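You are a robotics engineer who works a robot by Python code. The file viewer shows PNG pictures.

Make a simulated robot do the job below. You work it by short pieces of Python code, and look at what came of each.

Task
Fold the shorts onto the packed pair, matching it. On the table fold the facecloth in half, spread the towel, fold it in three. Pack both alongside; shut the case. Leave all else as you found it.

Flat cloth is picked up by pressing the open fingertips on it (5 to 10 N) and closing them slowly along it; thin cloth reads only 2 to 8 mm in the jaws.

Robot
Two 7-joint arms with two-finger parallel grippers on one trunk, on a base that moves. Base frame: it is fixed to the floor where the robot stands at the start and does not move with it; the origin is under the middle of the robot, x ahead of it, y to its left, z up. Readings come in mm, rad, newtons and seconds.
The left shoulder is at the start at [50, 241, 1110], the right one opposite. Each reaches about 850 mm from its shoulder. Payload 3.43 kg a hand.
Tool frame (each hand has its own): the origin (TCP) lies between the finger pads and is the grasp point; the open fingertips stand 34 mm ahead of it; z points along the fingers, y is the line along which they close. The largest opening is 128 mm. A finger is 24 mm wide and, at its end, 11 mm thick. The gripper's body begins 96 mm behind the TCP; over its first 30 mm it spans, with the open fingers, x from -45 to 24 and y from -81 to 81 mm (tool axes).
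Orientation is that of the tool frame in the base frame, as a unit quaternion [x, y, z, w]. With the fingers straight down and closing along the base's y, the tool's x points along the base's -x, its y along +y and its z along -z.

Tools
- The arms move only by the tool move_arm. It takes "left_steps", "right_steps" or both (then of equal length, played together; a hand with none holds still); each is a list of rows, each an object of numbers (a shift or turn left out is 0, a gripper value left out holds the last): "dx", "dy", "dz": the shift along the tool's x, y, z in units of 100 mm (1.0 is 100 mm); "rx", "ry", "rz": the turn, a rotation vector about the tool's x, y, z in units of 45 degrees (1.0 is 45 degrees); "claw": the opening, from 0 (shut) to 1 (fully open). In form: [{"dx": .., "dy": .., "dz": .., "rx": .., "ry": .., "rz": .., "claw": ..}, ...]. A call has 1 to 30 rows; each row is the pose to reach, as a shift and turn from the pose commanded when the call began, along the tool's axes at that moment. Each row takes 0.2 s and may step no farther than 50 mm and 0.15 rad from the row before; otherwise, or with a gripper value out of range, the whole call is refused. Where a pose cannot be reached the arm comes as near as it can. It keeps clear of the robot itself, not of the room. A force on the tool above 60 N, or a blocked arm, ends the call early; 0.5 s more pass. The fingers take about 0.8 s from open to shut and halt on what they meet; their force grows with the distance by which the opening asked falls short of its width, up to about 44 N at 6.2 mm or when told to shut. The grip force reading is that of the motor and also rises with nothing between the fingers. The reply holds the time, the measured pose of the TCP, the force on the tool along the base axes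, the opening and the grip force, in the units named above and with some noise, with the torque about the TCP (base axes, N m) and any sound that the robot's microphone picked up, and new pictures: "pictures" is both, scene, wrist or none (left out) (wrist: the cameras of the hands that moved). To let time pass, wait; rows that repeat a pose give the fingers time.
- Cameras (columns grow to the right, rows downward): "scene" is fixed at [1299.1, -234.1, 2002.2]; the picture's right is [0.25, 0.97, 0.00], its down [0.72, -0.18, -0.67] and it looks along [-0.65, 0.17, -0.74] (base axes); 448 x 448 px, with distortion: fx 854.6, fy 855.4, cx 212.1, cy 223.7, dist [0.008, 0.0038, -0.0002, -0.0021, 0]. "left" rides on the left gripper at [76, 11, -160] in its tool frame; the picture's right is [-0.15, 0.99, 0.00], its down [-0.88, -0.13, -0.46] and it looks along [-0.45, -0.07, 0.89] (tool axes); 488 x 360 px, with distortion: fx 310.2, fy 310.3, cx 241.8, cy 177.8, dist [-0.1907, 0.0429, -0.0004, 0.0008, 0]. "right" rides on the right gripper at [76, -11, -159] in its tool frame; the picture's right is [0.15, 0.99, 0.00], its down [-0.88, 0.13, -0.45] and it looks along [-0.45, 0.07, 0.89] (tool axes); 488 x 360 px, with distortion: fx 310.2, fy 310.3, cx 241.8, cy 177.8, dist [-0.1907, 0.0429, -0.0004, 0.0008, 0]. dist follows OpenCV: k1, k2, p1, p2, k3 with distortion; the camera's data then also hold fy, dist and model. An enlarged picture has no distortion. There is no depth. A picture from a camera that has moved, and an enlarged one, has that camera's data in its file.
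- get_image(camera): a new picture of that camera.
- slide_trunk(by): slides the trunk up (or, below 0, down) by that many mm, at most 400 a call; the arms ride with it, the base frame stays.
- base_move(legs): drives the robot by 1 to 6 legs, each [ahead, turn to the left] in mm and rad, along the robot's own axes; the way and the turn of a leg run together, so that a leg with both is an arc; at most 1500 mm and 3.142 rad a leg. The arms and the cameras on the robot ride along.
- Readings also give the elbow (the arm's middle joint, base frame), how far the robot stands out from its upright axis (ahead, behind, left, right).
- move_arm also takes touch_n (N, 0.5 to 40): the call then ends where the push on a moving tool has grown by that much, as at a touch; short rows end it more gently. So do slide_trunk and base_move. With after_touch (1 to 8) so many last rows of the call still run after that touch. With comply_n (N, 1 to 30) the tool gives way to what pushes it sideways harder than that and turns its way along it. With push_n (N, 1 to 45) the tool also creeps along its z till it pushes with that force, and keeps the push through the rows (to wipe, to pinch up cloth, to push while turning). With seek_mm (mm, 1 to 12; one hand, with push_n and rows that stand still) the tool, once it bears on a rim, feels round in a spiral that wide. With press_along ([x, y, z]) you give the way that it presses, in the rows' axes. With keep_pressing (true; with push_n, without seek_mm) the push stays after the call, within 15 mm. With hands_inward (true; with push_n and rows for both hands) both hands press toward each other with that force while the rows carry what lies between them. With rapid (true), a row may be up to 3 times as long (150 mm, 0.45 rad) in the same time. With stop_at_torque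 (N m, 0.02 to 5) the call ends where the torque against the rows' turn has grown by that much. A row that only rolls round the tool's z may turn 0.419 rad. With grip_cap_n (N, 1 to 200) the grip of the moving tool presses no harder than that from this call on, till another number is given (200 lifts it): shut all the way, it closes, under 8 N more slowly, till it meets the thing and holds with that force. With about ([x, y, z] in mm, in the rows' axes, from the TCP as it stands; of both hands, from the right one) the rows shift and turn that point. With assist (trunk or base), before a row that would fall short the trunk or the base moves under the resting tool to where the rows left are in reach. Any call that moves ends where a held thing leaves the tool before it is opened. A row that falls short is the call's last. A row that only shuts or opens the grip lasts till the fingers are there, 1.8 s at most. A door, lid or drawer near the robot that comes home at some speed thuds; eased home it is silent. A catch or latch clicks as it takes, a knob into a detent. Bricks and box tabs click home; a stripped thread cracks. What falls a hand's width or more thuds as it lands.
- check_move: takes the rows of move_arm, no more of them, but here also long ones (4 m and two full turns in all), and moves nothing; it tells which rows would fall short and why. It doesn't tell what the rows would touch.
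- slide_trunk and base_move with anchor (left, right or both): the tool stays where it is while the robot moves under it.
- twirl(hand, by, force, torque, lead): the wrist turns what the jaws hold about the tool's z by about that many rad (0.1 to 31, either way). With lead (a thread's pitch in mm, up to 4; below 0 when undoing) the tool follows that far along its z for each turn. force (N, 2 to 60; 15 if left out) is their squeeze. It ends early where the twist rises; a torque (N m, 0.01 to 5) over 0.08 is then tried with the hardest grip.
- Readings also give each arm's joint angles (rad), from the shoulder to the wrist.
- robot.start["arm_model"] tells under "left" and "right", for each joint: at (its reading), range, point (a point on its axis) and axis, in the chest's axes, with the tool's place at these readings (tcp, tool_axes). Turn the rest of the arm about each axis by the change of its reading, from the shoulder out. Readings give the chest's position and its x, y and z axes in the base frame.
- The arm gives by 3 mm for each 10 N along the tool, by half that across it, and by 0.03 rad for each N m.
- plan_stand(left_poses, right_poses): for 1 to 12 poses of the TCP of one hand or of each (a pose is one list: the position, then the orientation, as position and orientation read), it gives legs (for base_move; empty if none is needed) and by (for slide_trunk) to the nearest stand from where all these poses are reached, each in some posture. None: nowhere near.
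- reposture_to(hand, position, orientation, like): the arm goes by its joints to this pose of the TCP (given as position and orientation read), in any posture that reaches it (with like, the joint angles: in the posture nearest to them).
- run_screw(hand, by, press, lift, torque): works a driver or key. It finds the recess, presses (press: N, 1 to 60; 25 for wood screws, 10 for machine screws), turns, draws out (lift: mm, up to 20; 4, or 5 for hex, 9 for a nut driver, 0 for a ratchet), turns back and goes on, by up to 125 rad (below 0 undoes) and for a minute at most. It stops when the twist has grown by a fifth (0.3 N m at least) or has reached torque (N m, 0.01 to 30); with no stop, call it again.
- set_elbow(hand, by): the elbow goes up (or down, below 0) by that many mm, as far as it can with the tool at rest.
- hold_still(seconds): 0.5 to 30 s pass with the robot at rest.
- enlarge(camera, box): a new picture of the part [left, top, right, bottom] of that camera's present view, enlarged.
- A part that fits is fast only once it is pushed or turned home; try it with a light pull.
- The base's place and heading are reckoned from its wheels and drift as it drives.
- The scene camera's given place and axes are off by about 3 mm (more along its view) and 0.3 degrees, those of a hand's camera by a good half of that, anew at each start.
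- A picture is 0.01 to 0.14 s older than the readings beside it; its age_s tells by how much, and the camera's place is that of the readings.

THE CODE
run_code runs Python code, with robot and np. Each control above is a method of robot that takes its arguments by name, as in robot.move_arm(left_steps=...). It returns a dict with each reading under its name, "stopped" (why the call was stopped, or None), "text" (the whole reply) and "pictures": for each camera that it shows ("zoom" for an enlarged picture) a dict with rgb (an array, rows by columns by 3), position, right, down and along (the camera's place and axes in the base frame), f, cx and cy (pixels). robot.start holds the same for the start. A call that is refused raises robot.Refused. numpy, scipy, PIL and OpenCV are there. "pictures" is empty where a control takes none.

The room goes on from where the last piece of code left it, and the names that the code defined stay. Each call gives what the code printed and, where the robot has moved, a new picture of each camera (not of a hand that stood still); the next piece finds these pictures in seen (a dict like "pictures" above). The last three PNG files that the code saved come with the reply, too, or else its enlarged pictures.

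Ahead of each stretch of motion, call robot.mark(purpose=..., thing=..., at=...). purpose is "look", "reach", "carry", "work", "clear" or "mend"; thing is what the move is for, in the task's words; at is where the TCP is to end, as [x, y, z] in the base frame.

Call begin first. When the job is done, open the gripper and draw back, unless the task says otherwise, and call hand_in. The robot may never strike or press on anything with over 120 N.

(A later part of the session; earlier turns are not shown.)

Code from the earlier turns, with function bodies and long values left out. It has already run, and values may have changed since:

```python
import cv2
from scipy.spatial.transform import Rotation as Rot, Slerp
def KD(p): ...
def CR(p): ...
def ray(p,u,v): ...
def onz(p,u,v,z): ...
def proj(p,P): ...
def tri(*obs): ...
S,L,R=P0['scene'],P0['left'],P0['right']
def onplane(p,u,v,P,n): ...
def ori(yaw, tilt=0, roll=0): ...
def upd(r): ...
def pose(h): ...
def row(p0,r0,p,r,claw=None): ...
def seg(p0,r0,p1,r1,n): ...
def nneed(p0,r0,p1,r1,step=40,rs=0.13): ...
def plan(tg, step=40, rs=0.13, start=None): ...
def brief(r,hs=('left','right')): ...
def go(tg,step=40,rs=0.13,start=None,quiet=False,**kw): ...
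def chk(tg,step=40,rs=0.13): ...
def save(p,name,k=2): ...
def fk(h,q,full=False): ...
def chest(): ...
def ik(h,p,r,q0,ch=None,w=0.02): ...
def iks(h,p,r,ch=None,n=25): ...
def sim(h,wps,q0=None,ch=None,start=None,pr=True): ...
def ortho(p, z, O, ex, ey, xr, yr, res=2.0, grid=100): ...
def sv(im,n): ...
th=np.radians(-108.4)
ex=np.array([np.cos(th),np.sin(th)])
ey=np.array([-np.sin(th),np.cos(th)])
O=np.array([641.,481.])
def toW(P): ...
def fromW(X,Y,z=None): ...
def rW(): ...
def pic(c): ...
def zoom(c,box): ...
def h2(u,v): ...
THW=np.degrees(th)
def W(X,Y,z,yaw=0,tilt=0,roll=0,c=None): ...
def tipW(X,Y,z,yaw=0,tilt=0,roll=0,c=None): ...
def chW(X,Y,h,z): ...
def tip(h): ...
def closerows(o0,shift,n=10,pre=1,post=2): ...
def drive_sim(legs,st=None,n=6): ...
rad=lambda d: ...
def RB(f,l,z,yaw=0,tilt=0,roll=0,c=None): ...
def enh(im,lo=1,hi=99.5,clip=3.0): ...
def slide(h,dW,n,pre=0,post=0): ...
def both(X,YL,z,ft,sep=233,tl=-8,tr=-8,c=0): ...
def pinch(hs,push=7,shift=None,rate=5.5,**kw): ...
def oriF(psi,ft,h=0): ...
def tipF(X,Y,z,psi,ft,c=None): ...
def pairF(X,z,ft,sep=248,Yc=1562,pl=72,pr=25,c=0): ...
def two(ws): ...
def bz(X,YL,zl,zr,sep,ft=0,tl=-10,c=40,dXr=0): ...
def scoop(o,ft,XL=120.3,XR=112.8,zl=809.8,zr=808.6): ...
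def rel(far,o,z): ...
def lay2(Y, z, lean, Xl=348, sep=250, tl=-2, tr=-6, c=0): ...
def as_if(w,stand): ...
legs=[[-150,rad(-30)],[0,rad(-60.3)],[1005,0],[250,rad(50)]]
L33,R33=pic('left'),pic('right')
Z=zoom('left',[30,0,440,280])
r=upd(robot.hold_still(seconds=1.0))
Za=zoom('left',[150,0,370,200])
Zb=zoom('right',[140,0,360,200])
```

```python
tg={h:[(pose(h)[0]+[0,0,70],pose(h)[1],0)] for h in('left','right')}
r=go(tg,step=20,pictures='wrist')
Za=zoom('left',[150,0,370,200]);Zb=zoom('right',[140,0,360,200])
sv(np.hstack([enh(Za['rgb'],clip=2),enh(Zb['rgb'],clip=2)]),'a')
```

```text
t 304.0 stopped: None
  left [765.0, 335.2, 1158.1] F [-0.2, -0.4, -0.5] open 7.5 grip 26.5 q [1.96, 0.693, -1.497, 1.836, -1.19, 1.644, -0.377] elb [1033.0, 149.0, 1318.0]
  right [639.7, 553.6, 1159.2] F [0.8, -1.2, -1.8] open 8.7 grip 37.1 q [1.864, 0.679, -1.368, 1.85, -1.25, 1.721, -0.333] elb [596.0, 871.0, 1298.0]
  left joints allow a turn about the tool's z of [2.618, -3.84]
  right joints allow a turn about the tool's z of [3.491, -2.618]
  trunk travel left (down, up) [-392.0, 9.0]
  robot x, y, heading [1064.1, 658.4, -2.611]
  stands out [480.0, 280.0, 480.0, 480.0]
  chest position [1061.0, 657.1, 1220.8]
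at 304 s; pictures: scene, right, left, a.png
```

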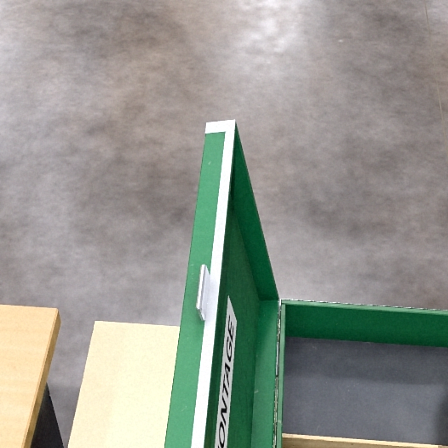

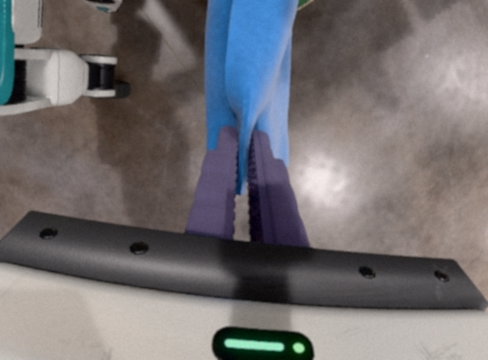

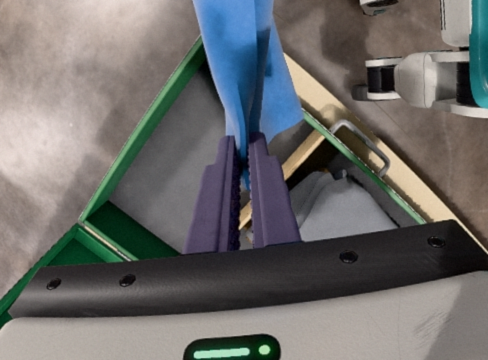

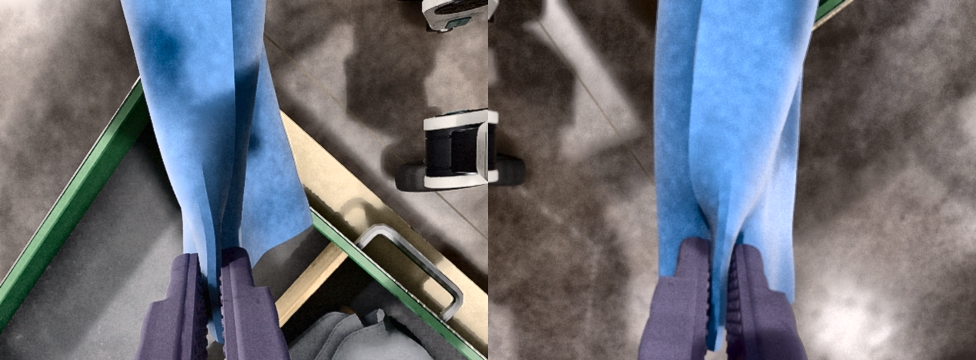

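```python
def setframe(Pw,Pnew,ddeg):
    # the point now at Pw (table frame) shall read Pnew; turn the frame by ddeg
    global th,ex,ey,O,THW
    B=fromW(*Pw);th=th+np.radians(ddeg);THW=np.degrees(th)
    ex=np.array([np.cos(th),np.sin(th)]);ey=np.array([-np.sin(th),np.cos(th)]);O=B-Pnew[0]*ex-Pnew[1]*ey
setframe((60,41),(35,30),1.9);print(rW())
legs=[[66,rad(8)]];print(drive_sim(legs)[-1])
r=upd(robot.base_move(legs=legs));print(rW(),r['stopped'])
SEP=243
path=[lay2(110,1110,10,343,SEP),lay2(85,1030,15,343,SEP)]
full=path+[lay2(70,930,17,343,SEP),lay2(120,880,10,343,SEP),lay2(160,825,4,343,SEP)]
t=robot.check_move(**plan(two(full),40))['text'];print(t)
if 'every row' in t:
    r=go(two(path),step=22,rs=.09,pictures='both');print(tip('left'),tip('right'))
    L34,R34=r['pictures']['left'],r['pictures']['right']
    sv(np.hstack([ortho(p,900,O,ex,ey,(-50,500),(-50,400),1,50) for p in(L34,R34)]),'a')
    save(zoom('scene',[260,250,448,448]),'b',2)
```

```text
[-316.59  346.3   -43.1 ]
(np.float64(-265.4087442640214), np.float64(304.71306458091266), np.float64(-35.099280308657924))
[-264.59  300.69  -35.08] None
every row is in reach
t 309.6 stopped: None
  left [634.7, 96.4, 1062.7] F [0.6, -0.7, -0.4] open 7.3 grip 26.4 q [1.649, 0.515, -1.475, 1.08, -1.443, 1.496, -1.955] elb [983.0, 121.0, 1245.0]
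  right [704.7, 334.8, 1062.7] F [1.5, -0.4, -3.0] open 8.3 grip 35.4 q [1.92, 0.023, -1.7, 1.649, -1.466, 1.58, 0.967] elb [596.0, 587.0, 1325.0]
  left joints allow a turn about the tool's z of [1.047, -5.061]
  right joints allow a turn about the tool's z of [2.094, -3.84]
  trunk travel left (down, up) [-392.0, 9.0]
  robot x, y, heading [1005.5, 621.4, -2.471]
  stands out [660.0, 280.0, 440.0, 300.0]
  chest position [1006.7, 620.5, 1221.2]
[ 343.03   85.51 1029.85] [  99.49   85.03 1030.01]
at 310 s; pictures: scene, right, left, a.png, b.png
```

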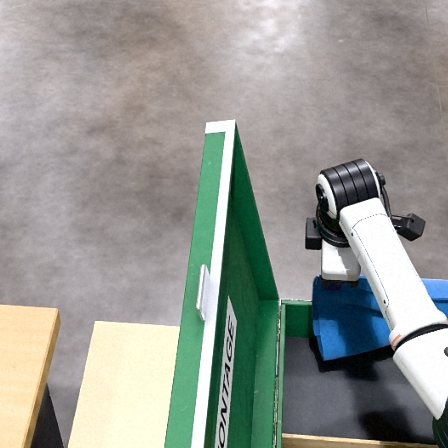

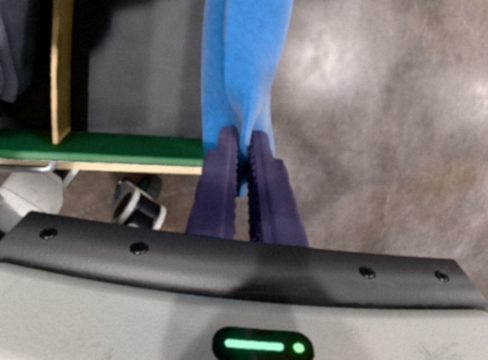

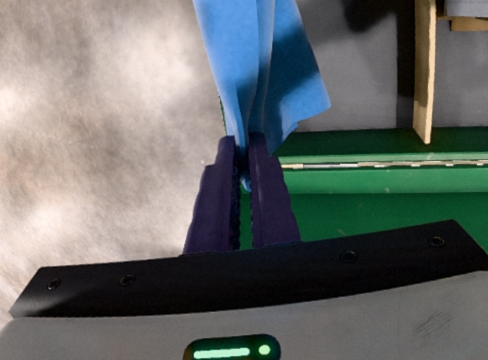

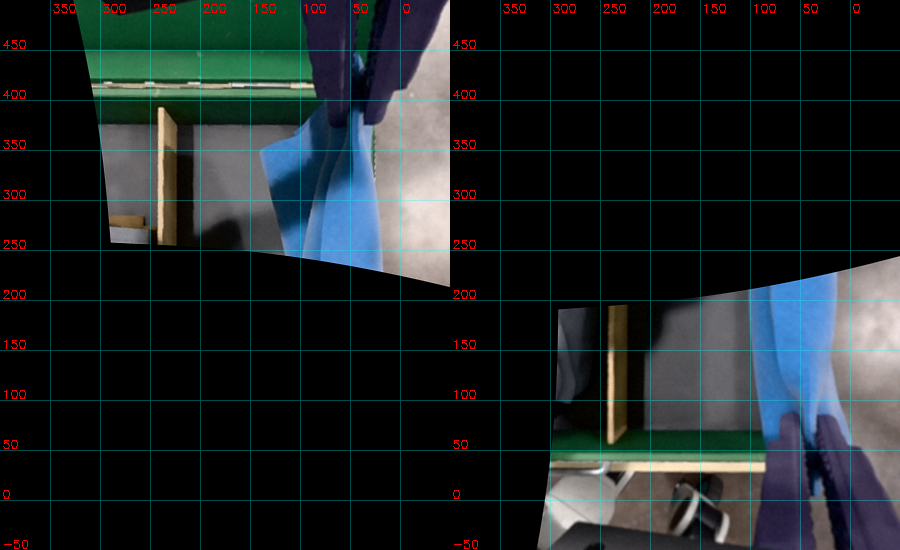

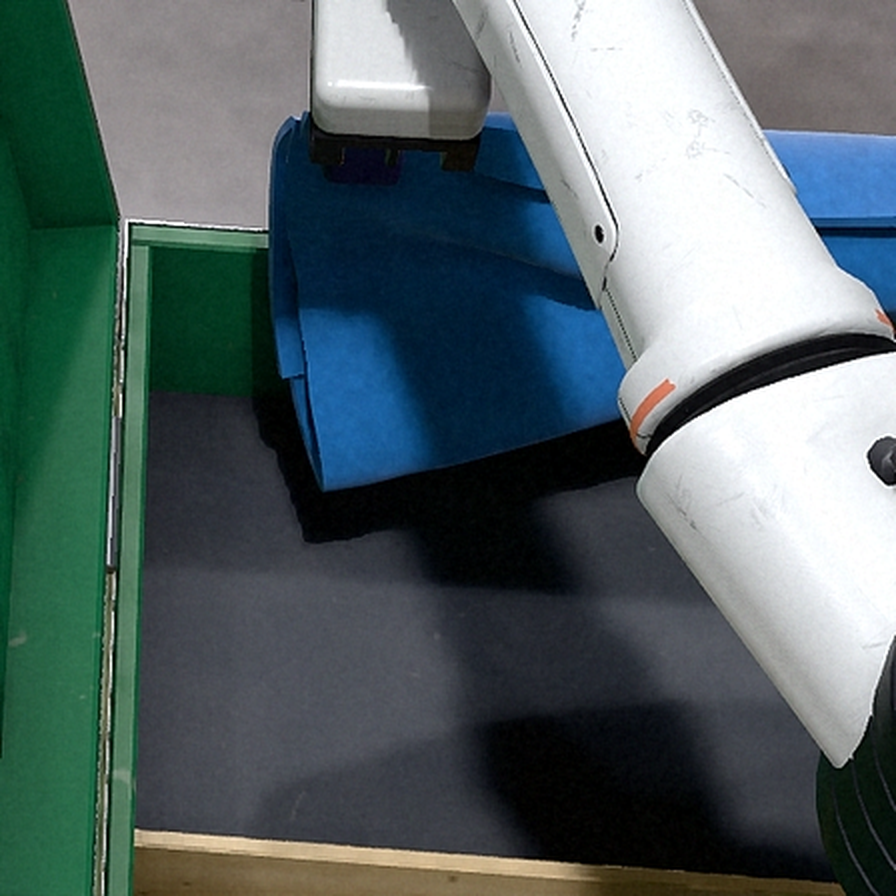

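```python
def scene_fix(p,hingeW=(413,29)):
    # express the scene camera in the present (drifted) base frame, via the hinge's right end and direction
    a=onz(S,281.5,300,900)[:2];d=onz(S,277,447,900)[:2]-a;ang0=np.arctan2(d[1],d[0]);ang1=np.arctan2(ey[1],ey[0])
    Rz=Rot.from_euler('z',ang1-ang0);q=dict(p)
    q['position']=Rz.apply(np.array(p['position'])-np.r_[a,0])+fromW(*hingeW,0)
    for k in('right','down','along'): q[k]=Rz.apply(np.array(p[k]))
    return q
ZS=zoom('scene',[260,250,448,448]);ZSf=scene_fix(ZS)
print('divider check',toW(onz(ZSf,*h2(136,845),872)).round(),toW(onz(ZSf,*h2(150,392),808)).round())
X,e=tri((ZSf,*h2(325,490)),(L34,331,105));print('U corner',toW(X).round(),e)
for uv in[(285,378),(480,455),(615,420)]:
    print(uv,[toW(onplane(ZSf,*h2(*uv),fromW(0,y,0),np.r_[ey,0])).round() for y in(70,100,130)])
Za=zoom('left',[180,0,380,170]);sv(cv2.resize(enh(Za['rgb'],clip=2),None,fx=2,fy=2,interpolation=cv2.INTER_CUBIC),'a')
Zs=zoom('scene',[300,265,380,370]);sv(cv2.resize(enh(Zs['rgb'],clip=3),None,fx=2,fy=2,interpolation=cv2.INTER_CUBIC),'b')
Zs=zoom('scene',[380,265,448,360]);sv(cv2.resize(enh(Zs['rgb'],clip=3),None,fx=2,fy=2,interpolation=cv2.INTER_CUBIC),'c')
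```

```text
divider check [405. 257. 872.] [401.  35. 808.]
U corner [346. 144. 913.] [0.62 0.62]
(285, 378) [array([356.,  70., 872.]), array([360., 100., 914.]), array([364., 130., 956.])]
(480, 455) [array([283.,  70., 832.]), array([289., 100., 876.]), array([296., 130., 919.])]
(615, 420) [array([239.,  70., 859.]), array([247., 100., 902.]), array([255., 130., 945.])]
at 310 s; pictures: a.png, b.png, c.png
```

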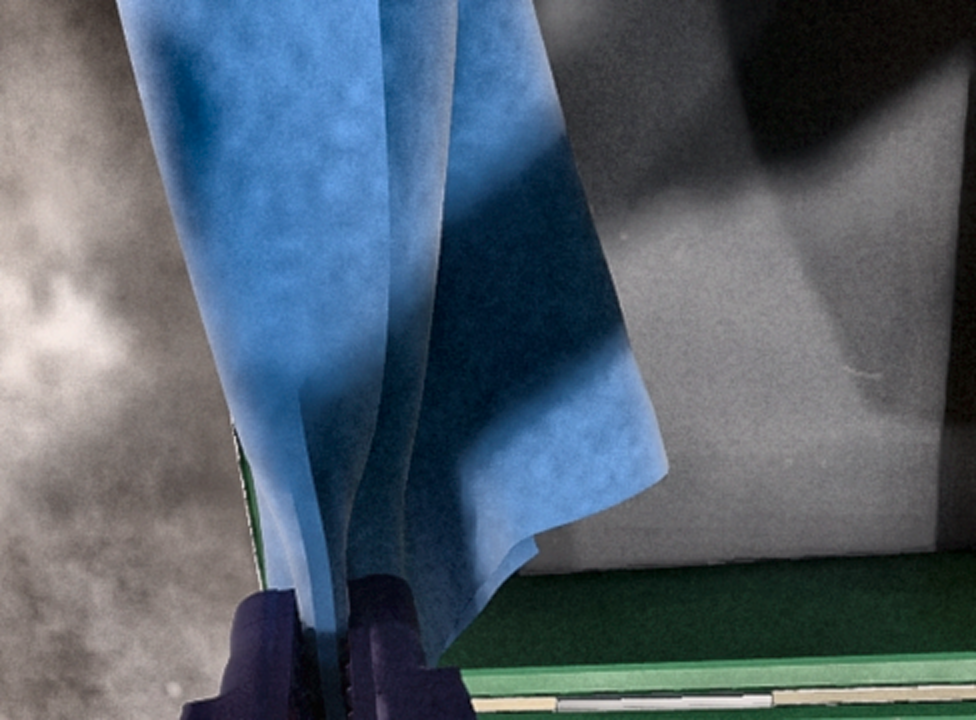

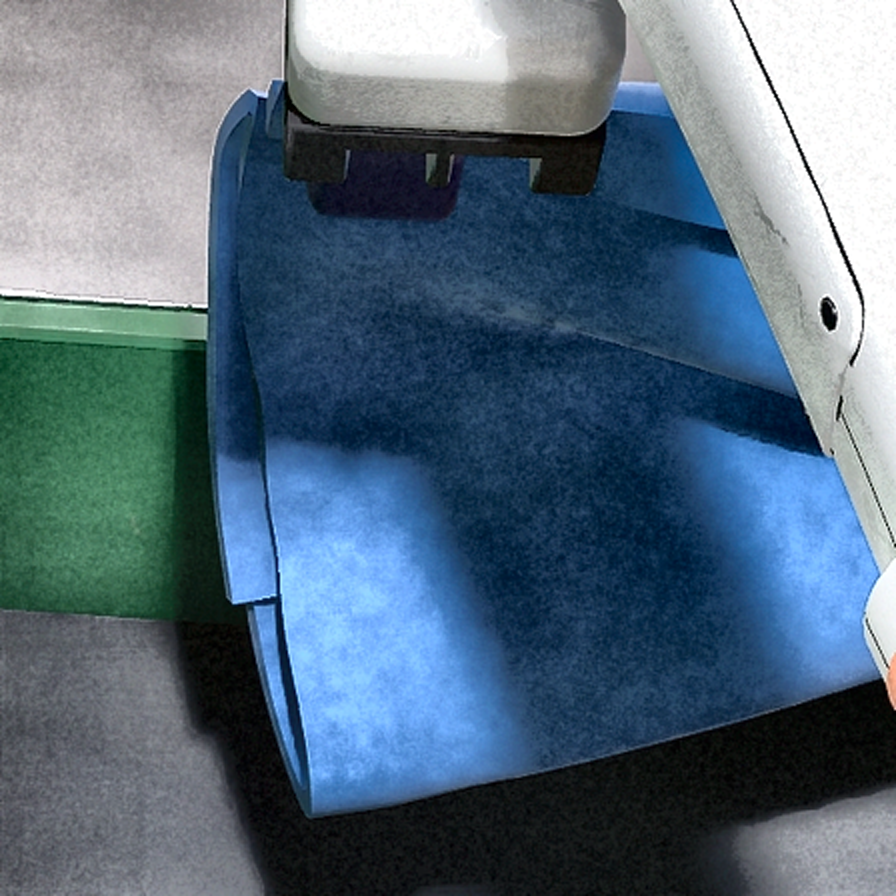

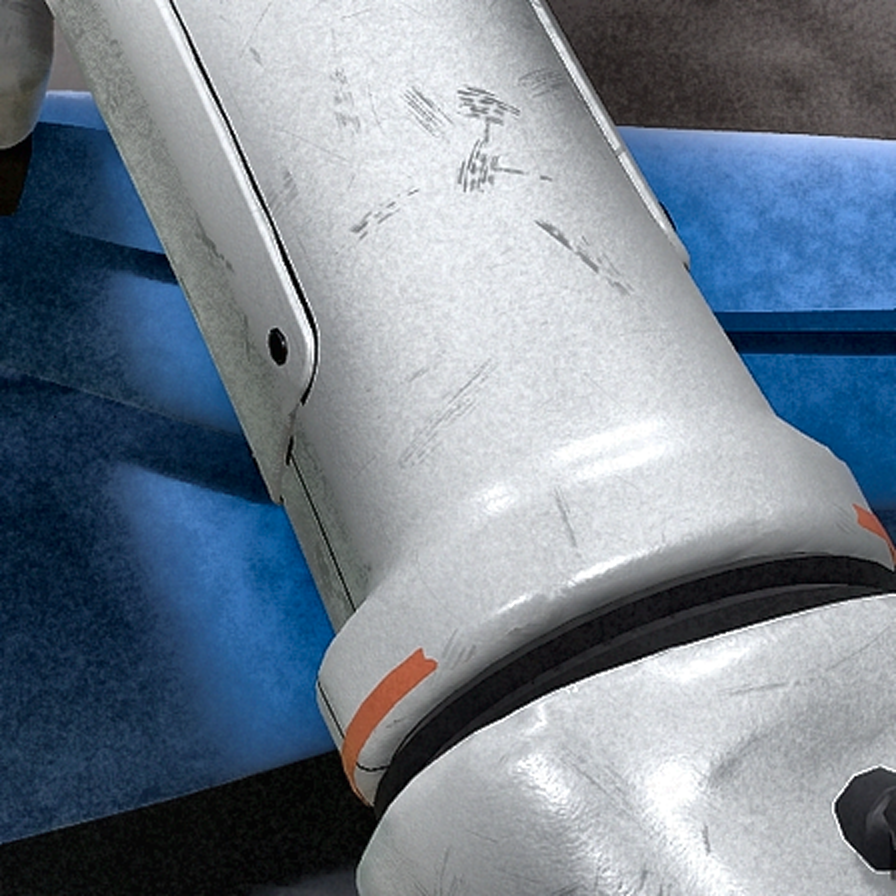

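```python
def lay3(YL,YR,z,lean,leanR=None,c=0,zr=None,Xl=343,sep=None):
    sep=sep or SEP
    sx=np.sqrt(sep**2-(YL-YR)**2);Xc=Xl-sep/2
    a=lay2(YL,z,lean,Xc+sx/2,sep,c=c)[0];b=lay2(YR,z if zr is None else zr,lean if leanR is None else leanR,Xc-sx/2+sep,sep,c=c)[1]
    return a,b
pa=[lay3(-55,-35,1050,30,20),lay3(-55,-35,958,30,20)]
pb=[lay3(60,55,955,24,20),lay3(112,90,915,20,18),lay3(135,108,875,18,16),lay3(158,128,848,14,12),lay3(185,150,832,8,8)]
pc=[lay3(210,157,830,2,6)]
for h in('left','right'): sim(h,two(pa+pb+pc)[h])
print(robot.check_move(**plan(two(pa+pb+pc),40))['text'])
```

```text
left [ 508.  134. 1079.] [ 1.62  0.21 -1.39  0.67 -1.41  1.29 -2.1 ] err 0.0 0.0
   left [508. 134. 987.] [ 1.47  0.22 -1.41  0.7  -1.44  1.14 -2.13] err 0.0 0.0
   left [615. 102. 986.] [ 1.47  0.58 -1.46  1.17 -1.47  1.22 -1.99] err 0.0 0.0
   left [663.  89. 947.] [ 1.43  0.69 -1.5   1.28 -1.5   1.21 -1.99] err 0.0 0.0
   left [684.  83. 907.] [ 1.37  0.72 -1.53  1.29 -1.53  1.17 -2.  ] err 0.0 0.0
   left [704.  77. 881.] [ 1.35  0.72 -1.56  1.28 -1.56  1.18 -2.  ] err 0.0 0.0
   left [727.  71. 866.] [ 1.35  0.71 -1.61  1.26 -1.59  1.24 -1.99] err 0.0 0.0
   left [748.  66. 864.] [ 1.37  0.7  -1.64  1.26 -1.61  1.32 -1.97] err 0.0 0.0
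   right [ 592.  367. 1082.] [ 1.96  0.24 -1.77  1.66 -1.53  1.61  0.74] err 0.0 0.0
   right [592. 367. 990.] [ 1.81  0.22 -1.88  1.69 -1.68  1.48  0.84] err 0.0 0.0
   right [679. 342. 987.] [ 1.8   0.01 -1.84  1.67 -1.64  1.53  1.02] err 0.0 0.0
   right [711. 332. 947.] [ 1.72 -0.07 -1.87  1.63 -1.68  1.48  1.08] err 0.0 0.0
   right [727. 327. 908.] [ 1.64 -0.11 -1.92  1.59 -1.73  1.42  1.11] err 0.0 0.0
   right [744. 321. 881.] [ 1.58 -0.12 -1.93  1.56 -1.76  1.35  1.12] err 0.0 0.0
   right [763. 316. 865.] [ 1.53 -0.13 -1.93  1.54 -1.77  1.3   1.12] err 0.0 0.0
   right [768. 312. 864.] [ 1.52 -0.12 -1.92  1.54 -1.76  1.27  1.11] err 0.0 0.0
every row is in reach
at 310 s; pictures: scene
```

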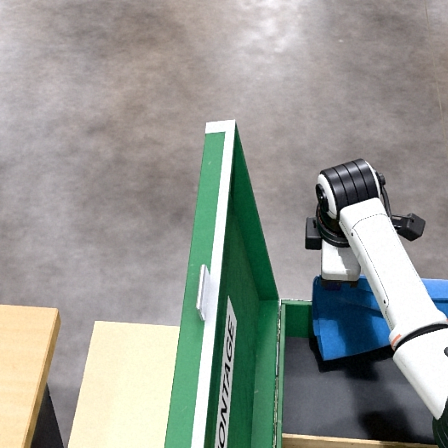

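```python
r=go(two(pa),step=20,pictures='both');print(tip('left'),tip('right'))
a=zoom('scene',[260,200,448,400])['rgb']
r=go(two(pb[:2]),step=14,pictures='both');print(tip('left'),tip('right'))
sv(np.hstack([a,zoom('scene',[260,200,448,400])['rgb']]),'a')
L35,R35=r['pictures']['left'],r['pictures']['right']
sv(np.hstack([enh(ortho(p,900,O,ex,ey,(0,450),(-50,300),.8,50)) for p in(L35,R35)]),'b')
```

```text
t 313.1 stopped: None
  left [508.0, 135.3, 987.6] F [0.6, 0.1, -0.3] open 7.1 grip 25.6 q [1.461, 0.23, -1.4, 0.716, -1.452, 1.138, -2.131] elb [910.0, 171.0, 1191.0]
  right [592.4, 366.7, 990.3] F [-1.0, 0.7, -2.6] open 8.2 grip 35.8 q [1.803, 0.215, -1.873, 1.688, -1.688, 1.496, 0.838] elb [553.0, 629.0, 1286.0]
  left joints allow a turn about the tool's z of [0.873, -5.236]
  right joints allow a turn about the tool's z of [2.094, -3.84]
  trunk travel left (down, up) [-392.0, 9.0]
  robot x, y, heading [1005.5, 621.3, -2.471]
  stands out [720.0, 280.0, 360.0, 350.0]
  chest position [1006.6, 620.4, 1221.3]
[341.68 -55.5  958.28] [100.46 -34.99 958.62]
t 316.9 stopped: None
  left [662.6, 87.6, 947.7] F [-0.7, -0.1, -0.4] open 7.1 grip 25.6 q [1.449, 0.684, -1.532, 1.267, -1.482, 1.201, -1.988] elb [1033.0, 103.0, 1191.0]
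  right [711.3, 332.1, 947.1] F [-2.1, -1.4, -2.3] open 8.2 grip 35.3 q [1.717, -0.07, -1.866, 1.635, -1.682, 1.478, 1.08] elb [603.0, 557.0, 1260.0]
  left joints allow a turn about the tool's z of [0.873, -5.061]
  right joints allow a turn about the tool's z of [1.92, -4.014]
  trunk travel left (down, up) [-392.0, 9.0]
  robot x, y, heading [1005.5, 621.3, -2.471]
  stands out [640.0, 280.0, 480.0, 300.0]
  chest position [1006.8, 620.3, 1220.9]
[343.55 112.04 915.69] [100.03  90.45 914.88]
at 317 s; pictures: scene, right, left, a.png, b.png
```

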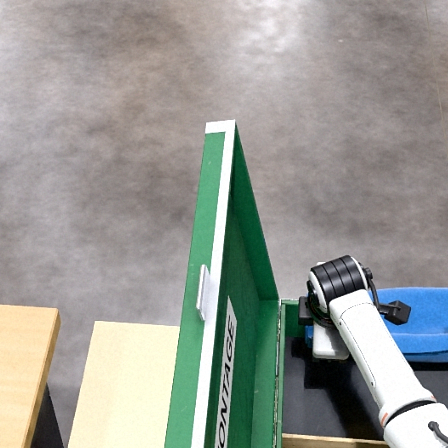

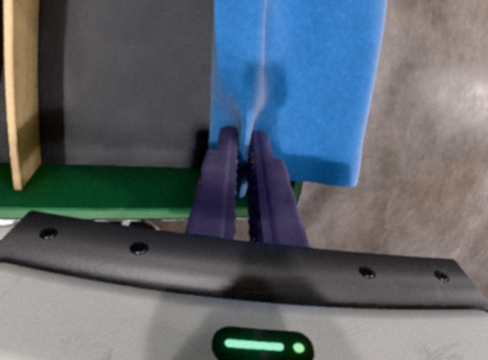

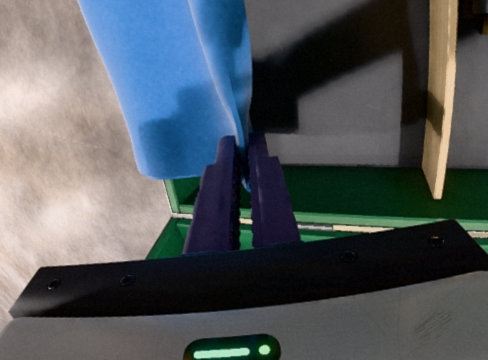

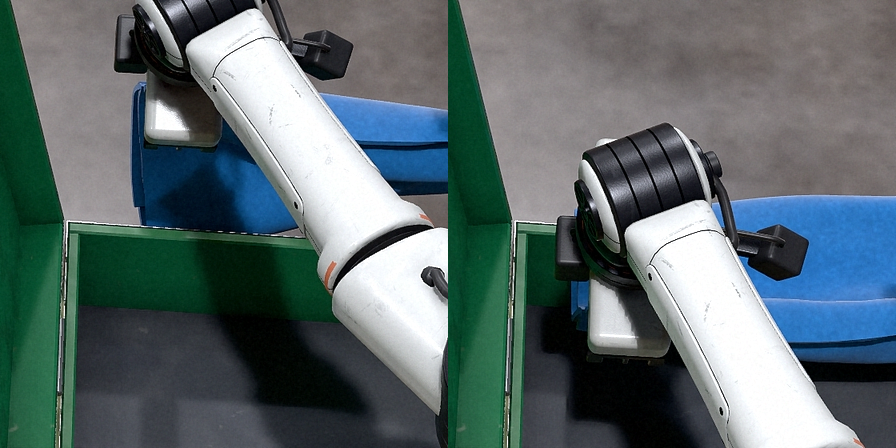

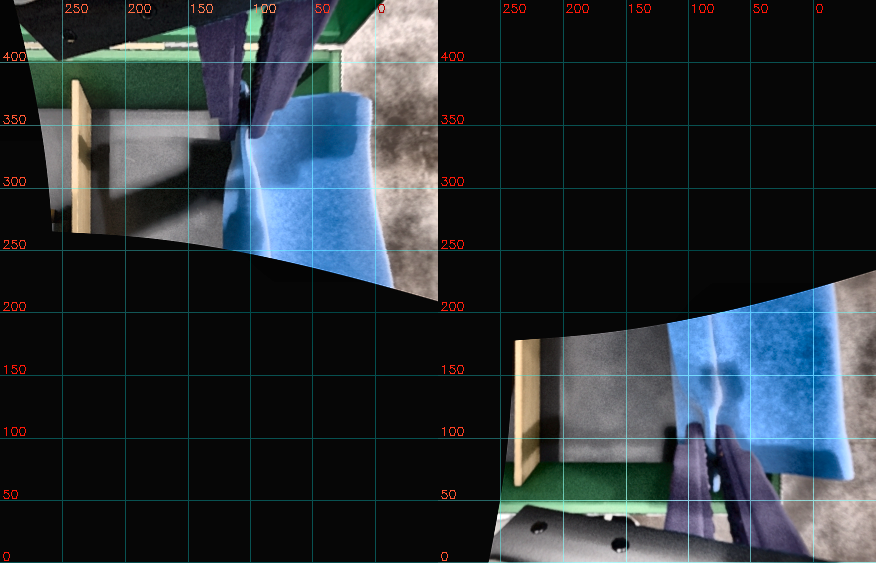

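```python
pb2=[lay3(124,118,885,18,16),lay3(136,136,858,15,13),lay3(152,154,840,10,10)]
r=go(two(pb2),step=10,pictures='both');print(tip('left'),tip('right'))
save(zoom('scene',[260,260,448,448]),'a',2)
L35,R35=r['pictures']['left'],r['pictures']['right']
sv(np.hstack([enh(ortho(p,825,O,ex,ey,(0,450),(-50,300),.8,50)) for p in(L35,R35)]),'b')
```

```text
t 319.7 stopped: None
  left [695.8, 79.0, 873.6] F [0.5, 0.3, 0.5] open 7.1 grip 25.4 q [1.372, 0.642, -1.611, 1.197, -1.555, 1.215, -1.995] elb [1023.0, 109.0, 1169.0]
  right [767.4, 315.5, 873.9] F [0.3, 0.2, -1.6] open 8.2 grip 34.7 q [1.546, -0.162, -1.92, 1.539, -1.759, 1.339, 1.14] elb [623.0, 537.0, 1207.0]
  left joints allow a turn about the tool's z of [0.873, -4.887]
  right joints allow a turn about the tool's z of [1.92, -4.014]
  trunk travel left (down, up) [-392.0, 9.0]
  robot x, y, heading [1005.5, 621.3, -2.471]
  stands out [630.0, 280.0, 470.0, 300.0]
  chest position [1006.8, 620.4, 1220.9]
[342.39 151.66 840.17] [ 99.93 153.34 840.59]
at 320 s; pictures: scene, right, left, a.png, b.png
```

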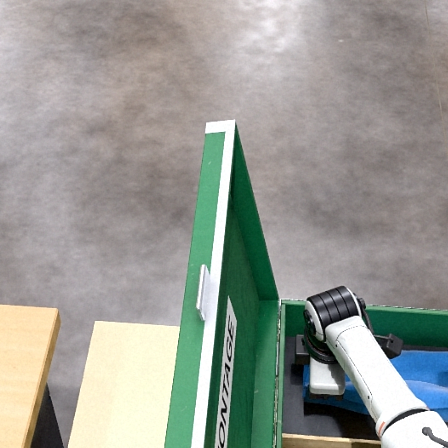

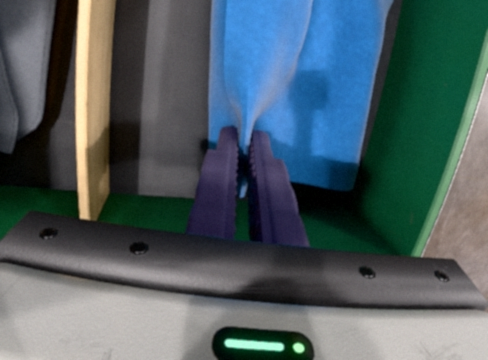

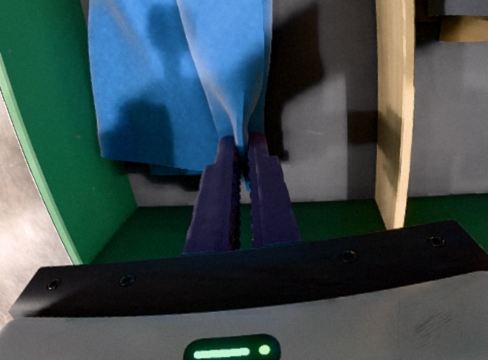

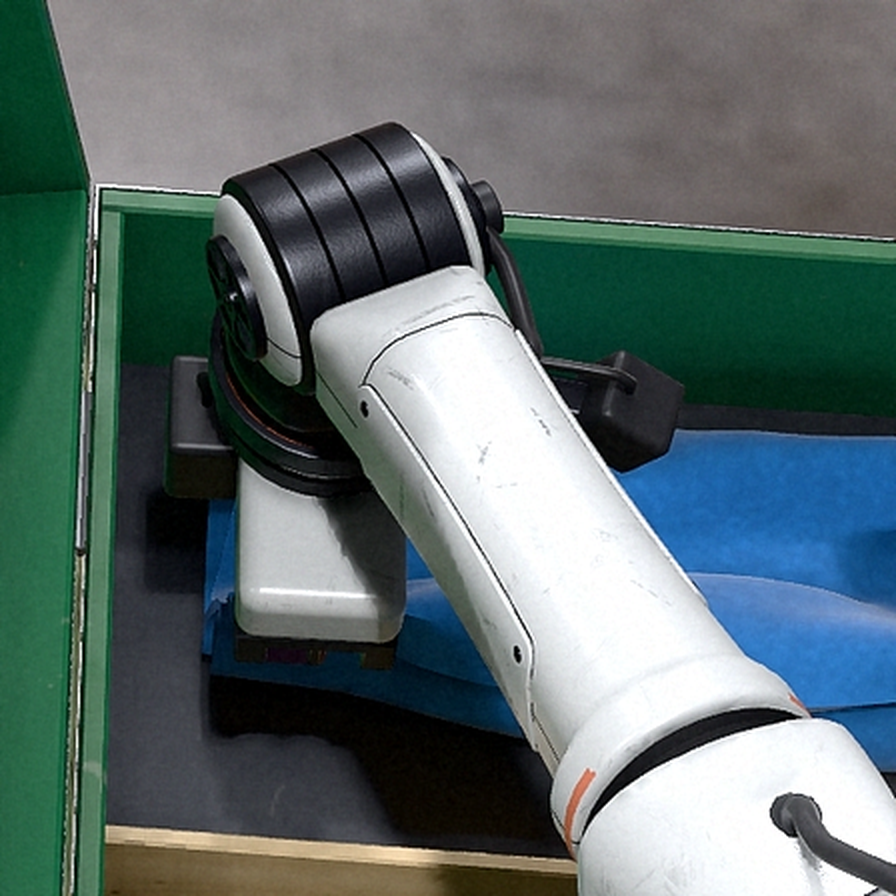

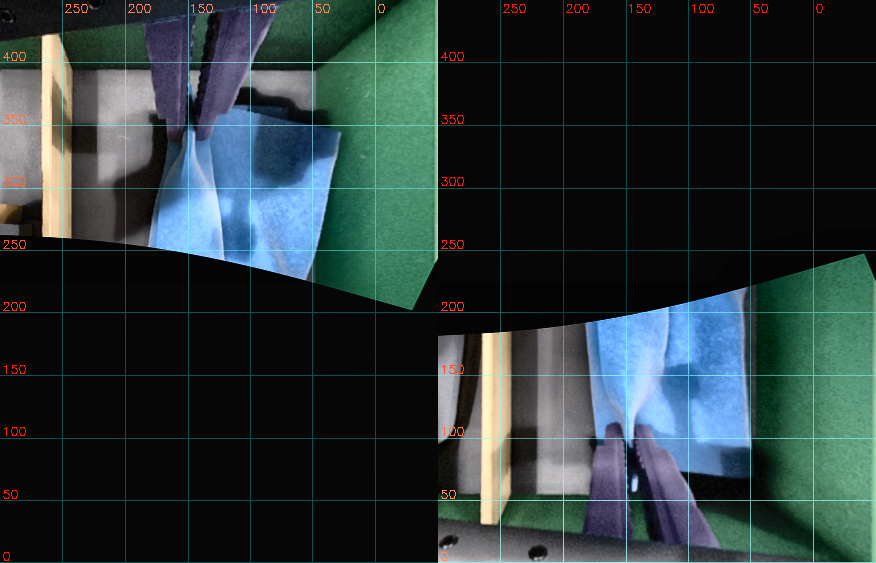

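```python
r=go(two([lay3(168,158,834,8,8),lay3(178,161,830,7,7)]),step=8);print(tip('left'),tip('right'))
robot.mark(purpose='clear',thing='towel',at=list(lay3(170,170,1060,8)[0][0]))
ws=[lay3(181,164,831,7,7,c=20),lay3(186,169,833,7,7,c=34),lay3(191,174,838,6,6,c=42),lay3(196,180,850,6,6,c=46),lay3(196,184,880,6,6,c=46),lay3(170,170,1010,8,8,c=46,Xl=325)]
r=go(two(ws),step=30,pictures='both');print(tip('left'),tip('right'))
save(zoom('scene',[260,260,448,448]),'a',2)
L36,R36=r['pictures']['left'],r['pictures']['right']
sv(np.hstack([enh(ortho(p,825,O,ex,ey,(0,450),(-50,300),.8,50)) for p in(L36,R36)]),'b')
```

```text
t 321.0 stopped: None
  left [719.1, 71.7, 864.4] F [0.3, 0.5, 0.0] open 7.0 grip 24.7 q [1.37, 0.668, -1.634, 1.218, -1.573, 1.246, -1.991] elb [1031.0, 107.0, 1169.0]
  right [773.5, 313.4, 863.9] F [-0.1, -1.3, -0.1] open 8.2 grip 35.1 q [1.518, -0.143, -1.92, 1.543, -1.775, 1.29, 1.129] elb [619.0, 541.0, 1198.0]
  left joints allow a turn about the tool's z of [0.873, -4.887]
  right joints allow a turn about the tool's z of [1.92, -4.014]
  trunk travel left (down, up) [-392.0, 9.0]
  robot x, y, heading [1005.5, 621.3, -2.471]
  stands out [620.0, 280.0, 480.0, 300.0]
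  chest position [1006.7, 620.5, 1220.9]
[342.72 178.14 830.66] [100.46 161.57 830.35]
t 323.7 stopped: None
  left [717.9, 90.6, 1043.4] F [0.4, -0.6, -1.3] open 46.1 grip 0.1 q [1.672, 0.728, -1.55, 1.377, -1.44, 1.546, -1.874] elb [1045.0, 99.0, 1246.0]
  right [787.4, 327.7, 1043.9] F [0.8, 0.4, -2.5] open 46.4 grip 0.1 q [1.826, -0.093, -1.611, 1.667, -1.478, 1.567, 1.131] elb [615.0, 556.0, 1297.0]
  left joints allow a turn about the tool's z of [1.047, -4.887]
  right joints allow a turn about the tool's z of [1.92, -4.014]
  trunk travel left (down, up) [-392.0, 9.0]
  robot x, y, heading [1005.5, 621.4, -2.471]
  stands out [610.0, 280.0, 500.0, 300.0]
  chest position [1006.7, 620.4, 1220.4]
[ 325.1   170.82 1009.76] [  82.64  170.17 1010.42]
at 324 s; pictures: scene, right, left, a.png, b.png
```

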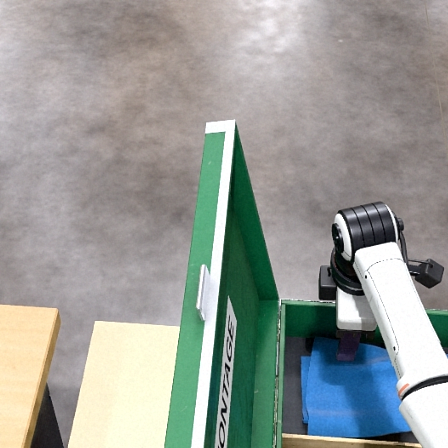

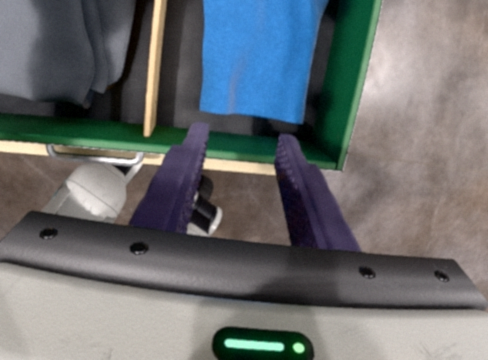

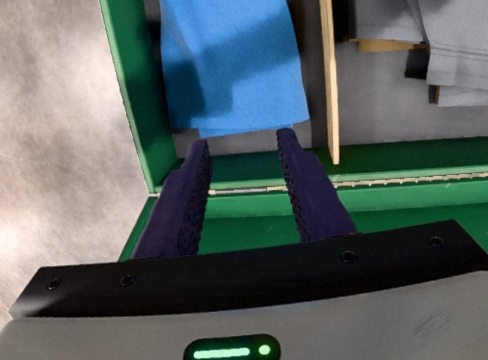

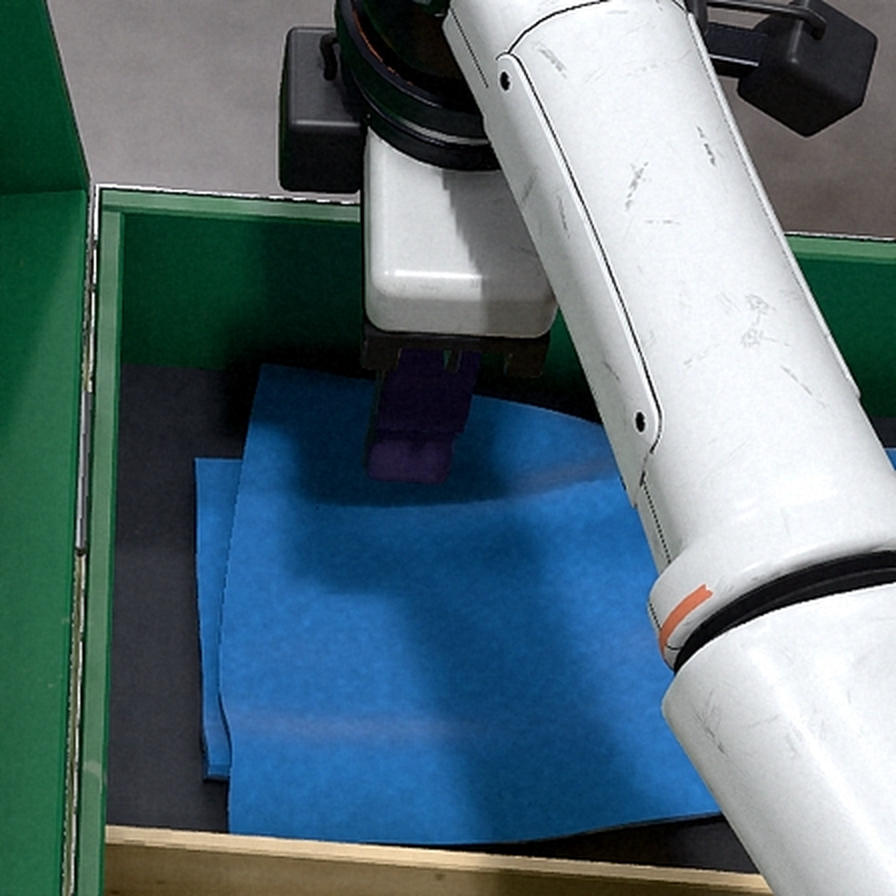

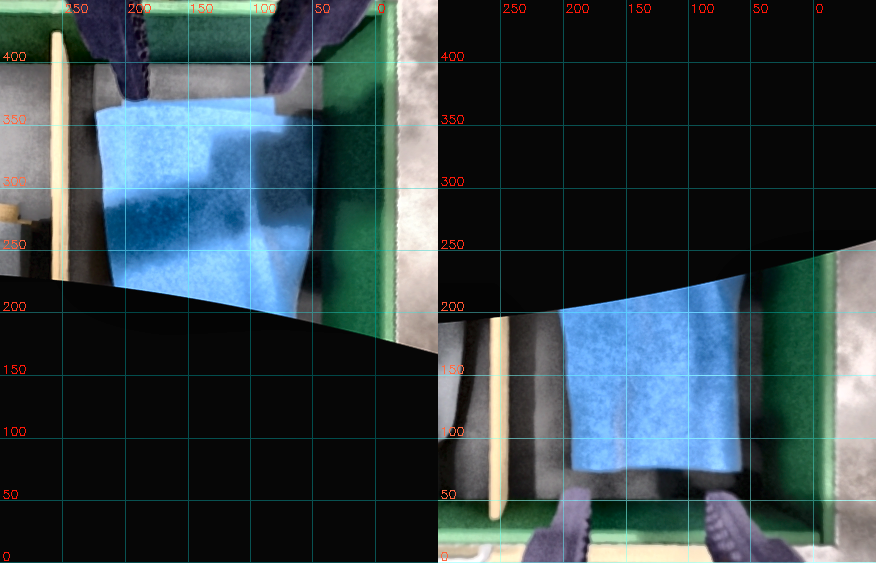

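```python
Za=zoom('right',[180,20,340,140]);sv(cv2.resize(enh(Za['rgb'],clip=3),None,fx=2,fy=2,interpolation=cv2.INTER_CUBIC),'a')
Zb=zoom('left',[150,0,340,150]);sv(cv2.resize(enh(Zb['rgb'],clip=3),None,fx=2,fy=2,interpolation=cv2.INTER_CUBIC),'b')
```

```text
at 324 s; pictures: a.png, b.png
```

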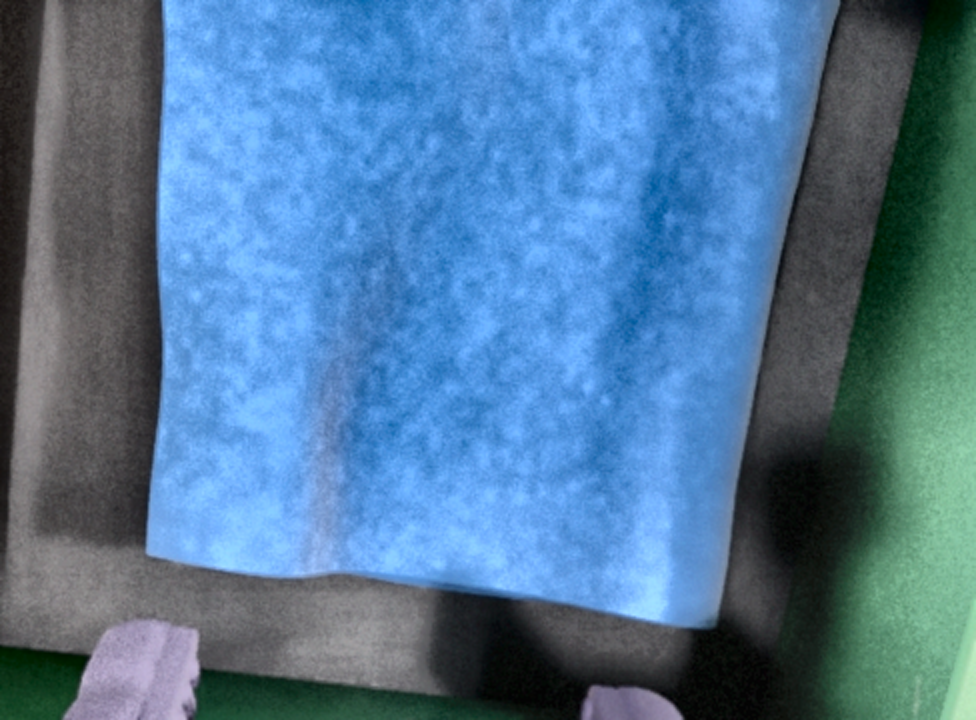

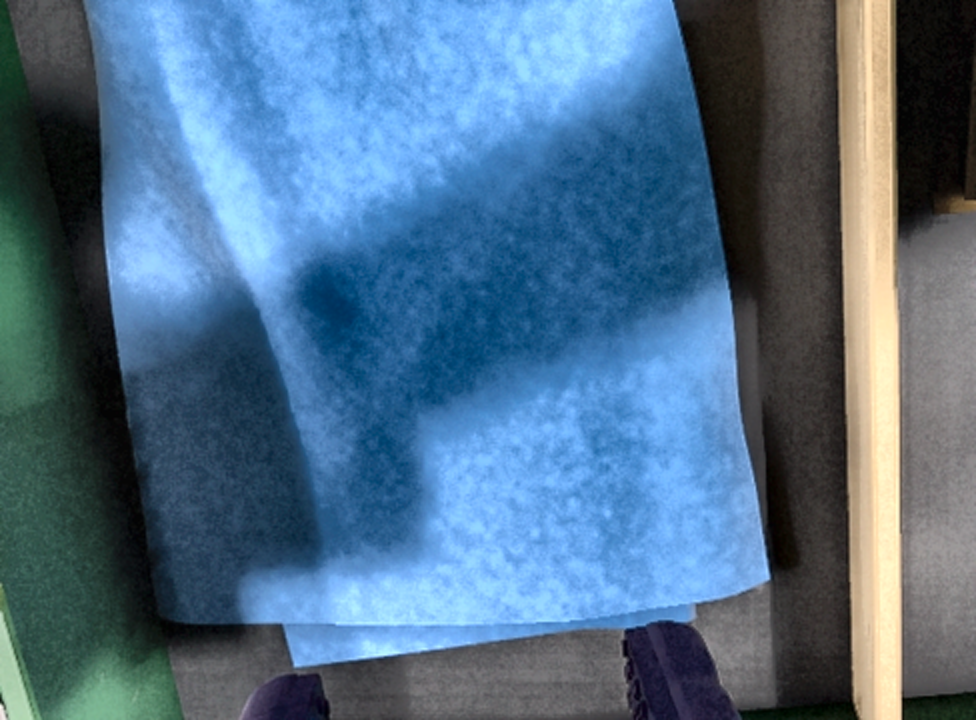

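```python
tg={'left':[tipW(215,370,1010,-75,22,0,50)]}
sim('left',tg['left']);t=robot.check_move(**plan(tg))['text'];print(t)
for yw,tl,P in[(60,-35,(230,330,1000)),(90,-40,(200,300,980))]:
    tg2={'left':[tipW(*P,yw,tl,0,50)]};sim('left',tg2['left']);print(robot.check_move(**plan(tg2))['text'])
tg3={'left':[tipW(230,360,1020,0,0,-38,50)]};sim('left',tg3['left']);print(robot.check_move(**plan(tg3))['text'])
```

```text
left [ 949.  142. 1042.] [ 1.98  1.68 -1.78  2.4  -1.55  1.41 -3.  ] err 3.8 0.133
left hand would fall short: row 10, 11 (row 10: joint 7 at its end (1 is at the shoulder); short by 4.0 mm and 0.017 rad; another posture of the arm reaches the last pose; with assist the robot looks for a place from which the rows are in reach)
   left [ 907.  125. 1028.] [ 1.54  1.52 -1.54  1.88 -1.01  1.32 -1.19] err 0.0 0.0
every row is in reach
   left [ 894.  170. 1006.] [ 1.47  1.73 -1.61  2.3  -1.31  0.83 -0.54] err 0.0 0.0
every row is in reach
   left [ 942.  124. 1047.] [ 1.63  1.85 -1.57  2.17 -1.13  1.1  -2.29] err 0.0 0.0
every row is in reach
at 324 s; pictures: scene
```

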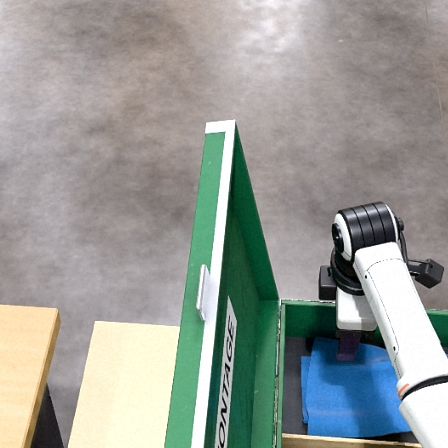

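```python
import inspect
print(rW(), tip('left'), tip('right'))
pl=pic('left'); pr=pic('right'); ps=pic('scene')
save(pl,'l.png',2); save(pr,'r.png',2); save(ps,'s.png',2)
```

```text
[-264.47  300.63  -35.08] [ 325.1   170.82 1009.76] [  82.64  170.17 1010.42]
at 324 s; pictures: l.png.png, r.png.png, s.png.png
```

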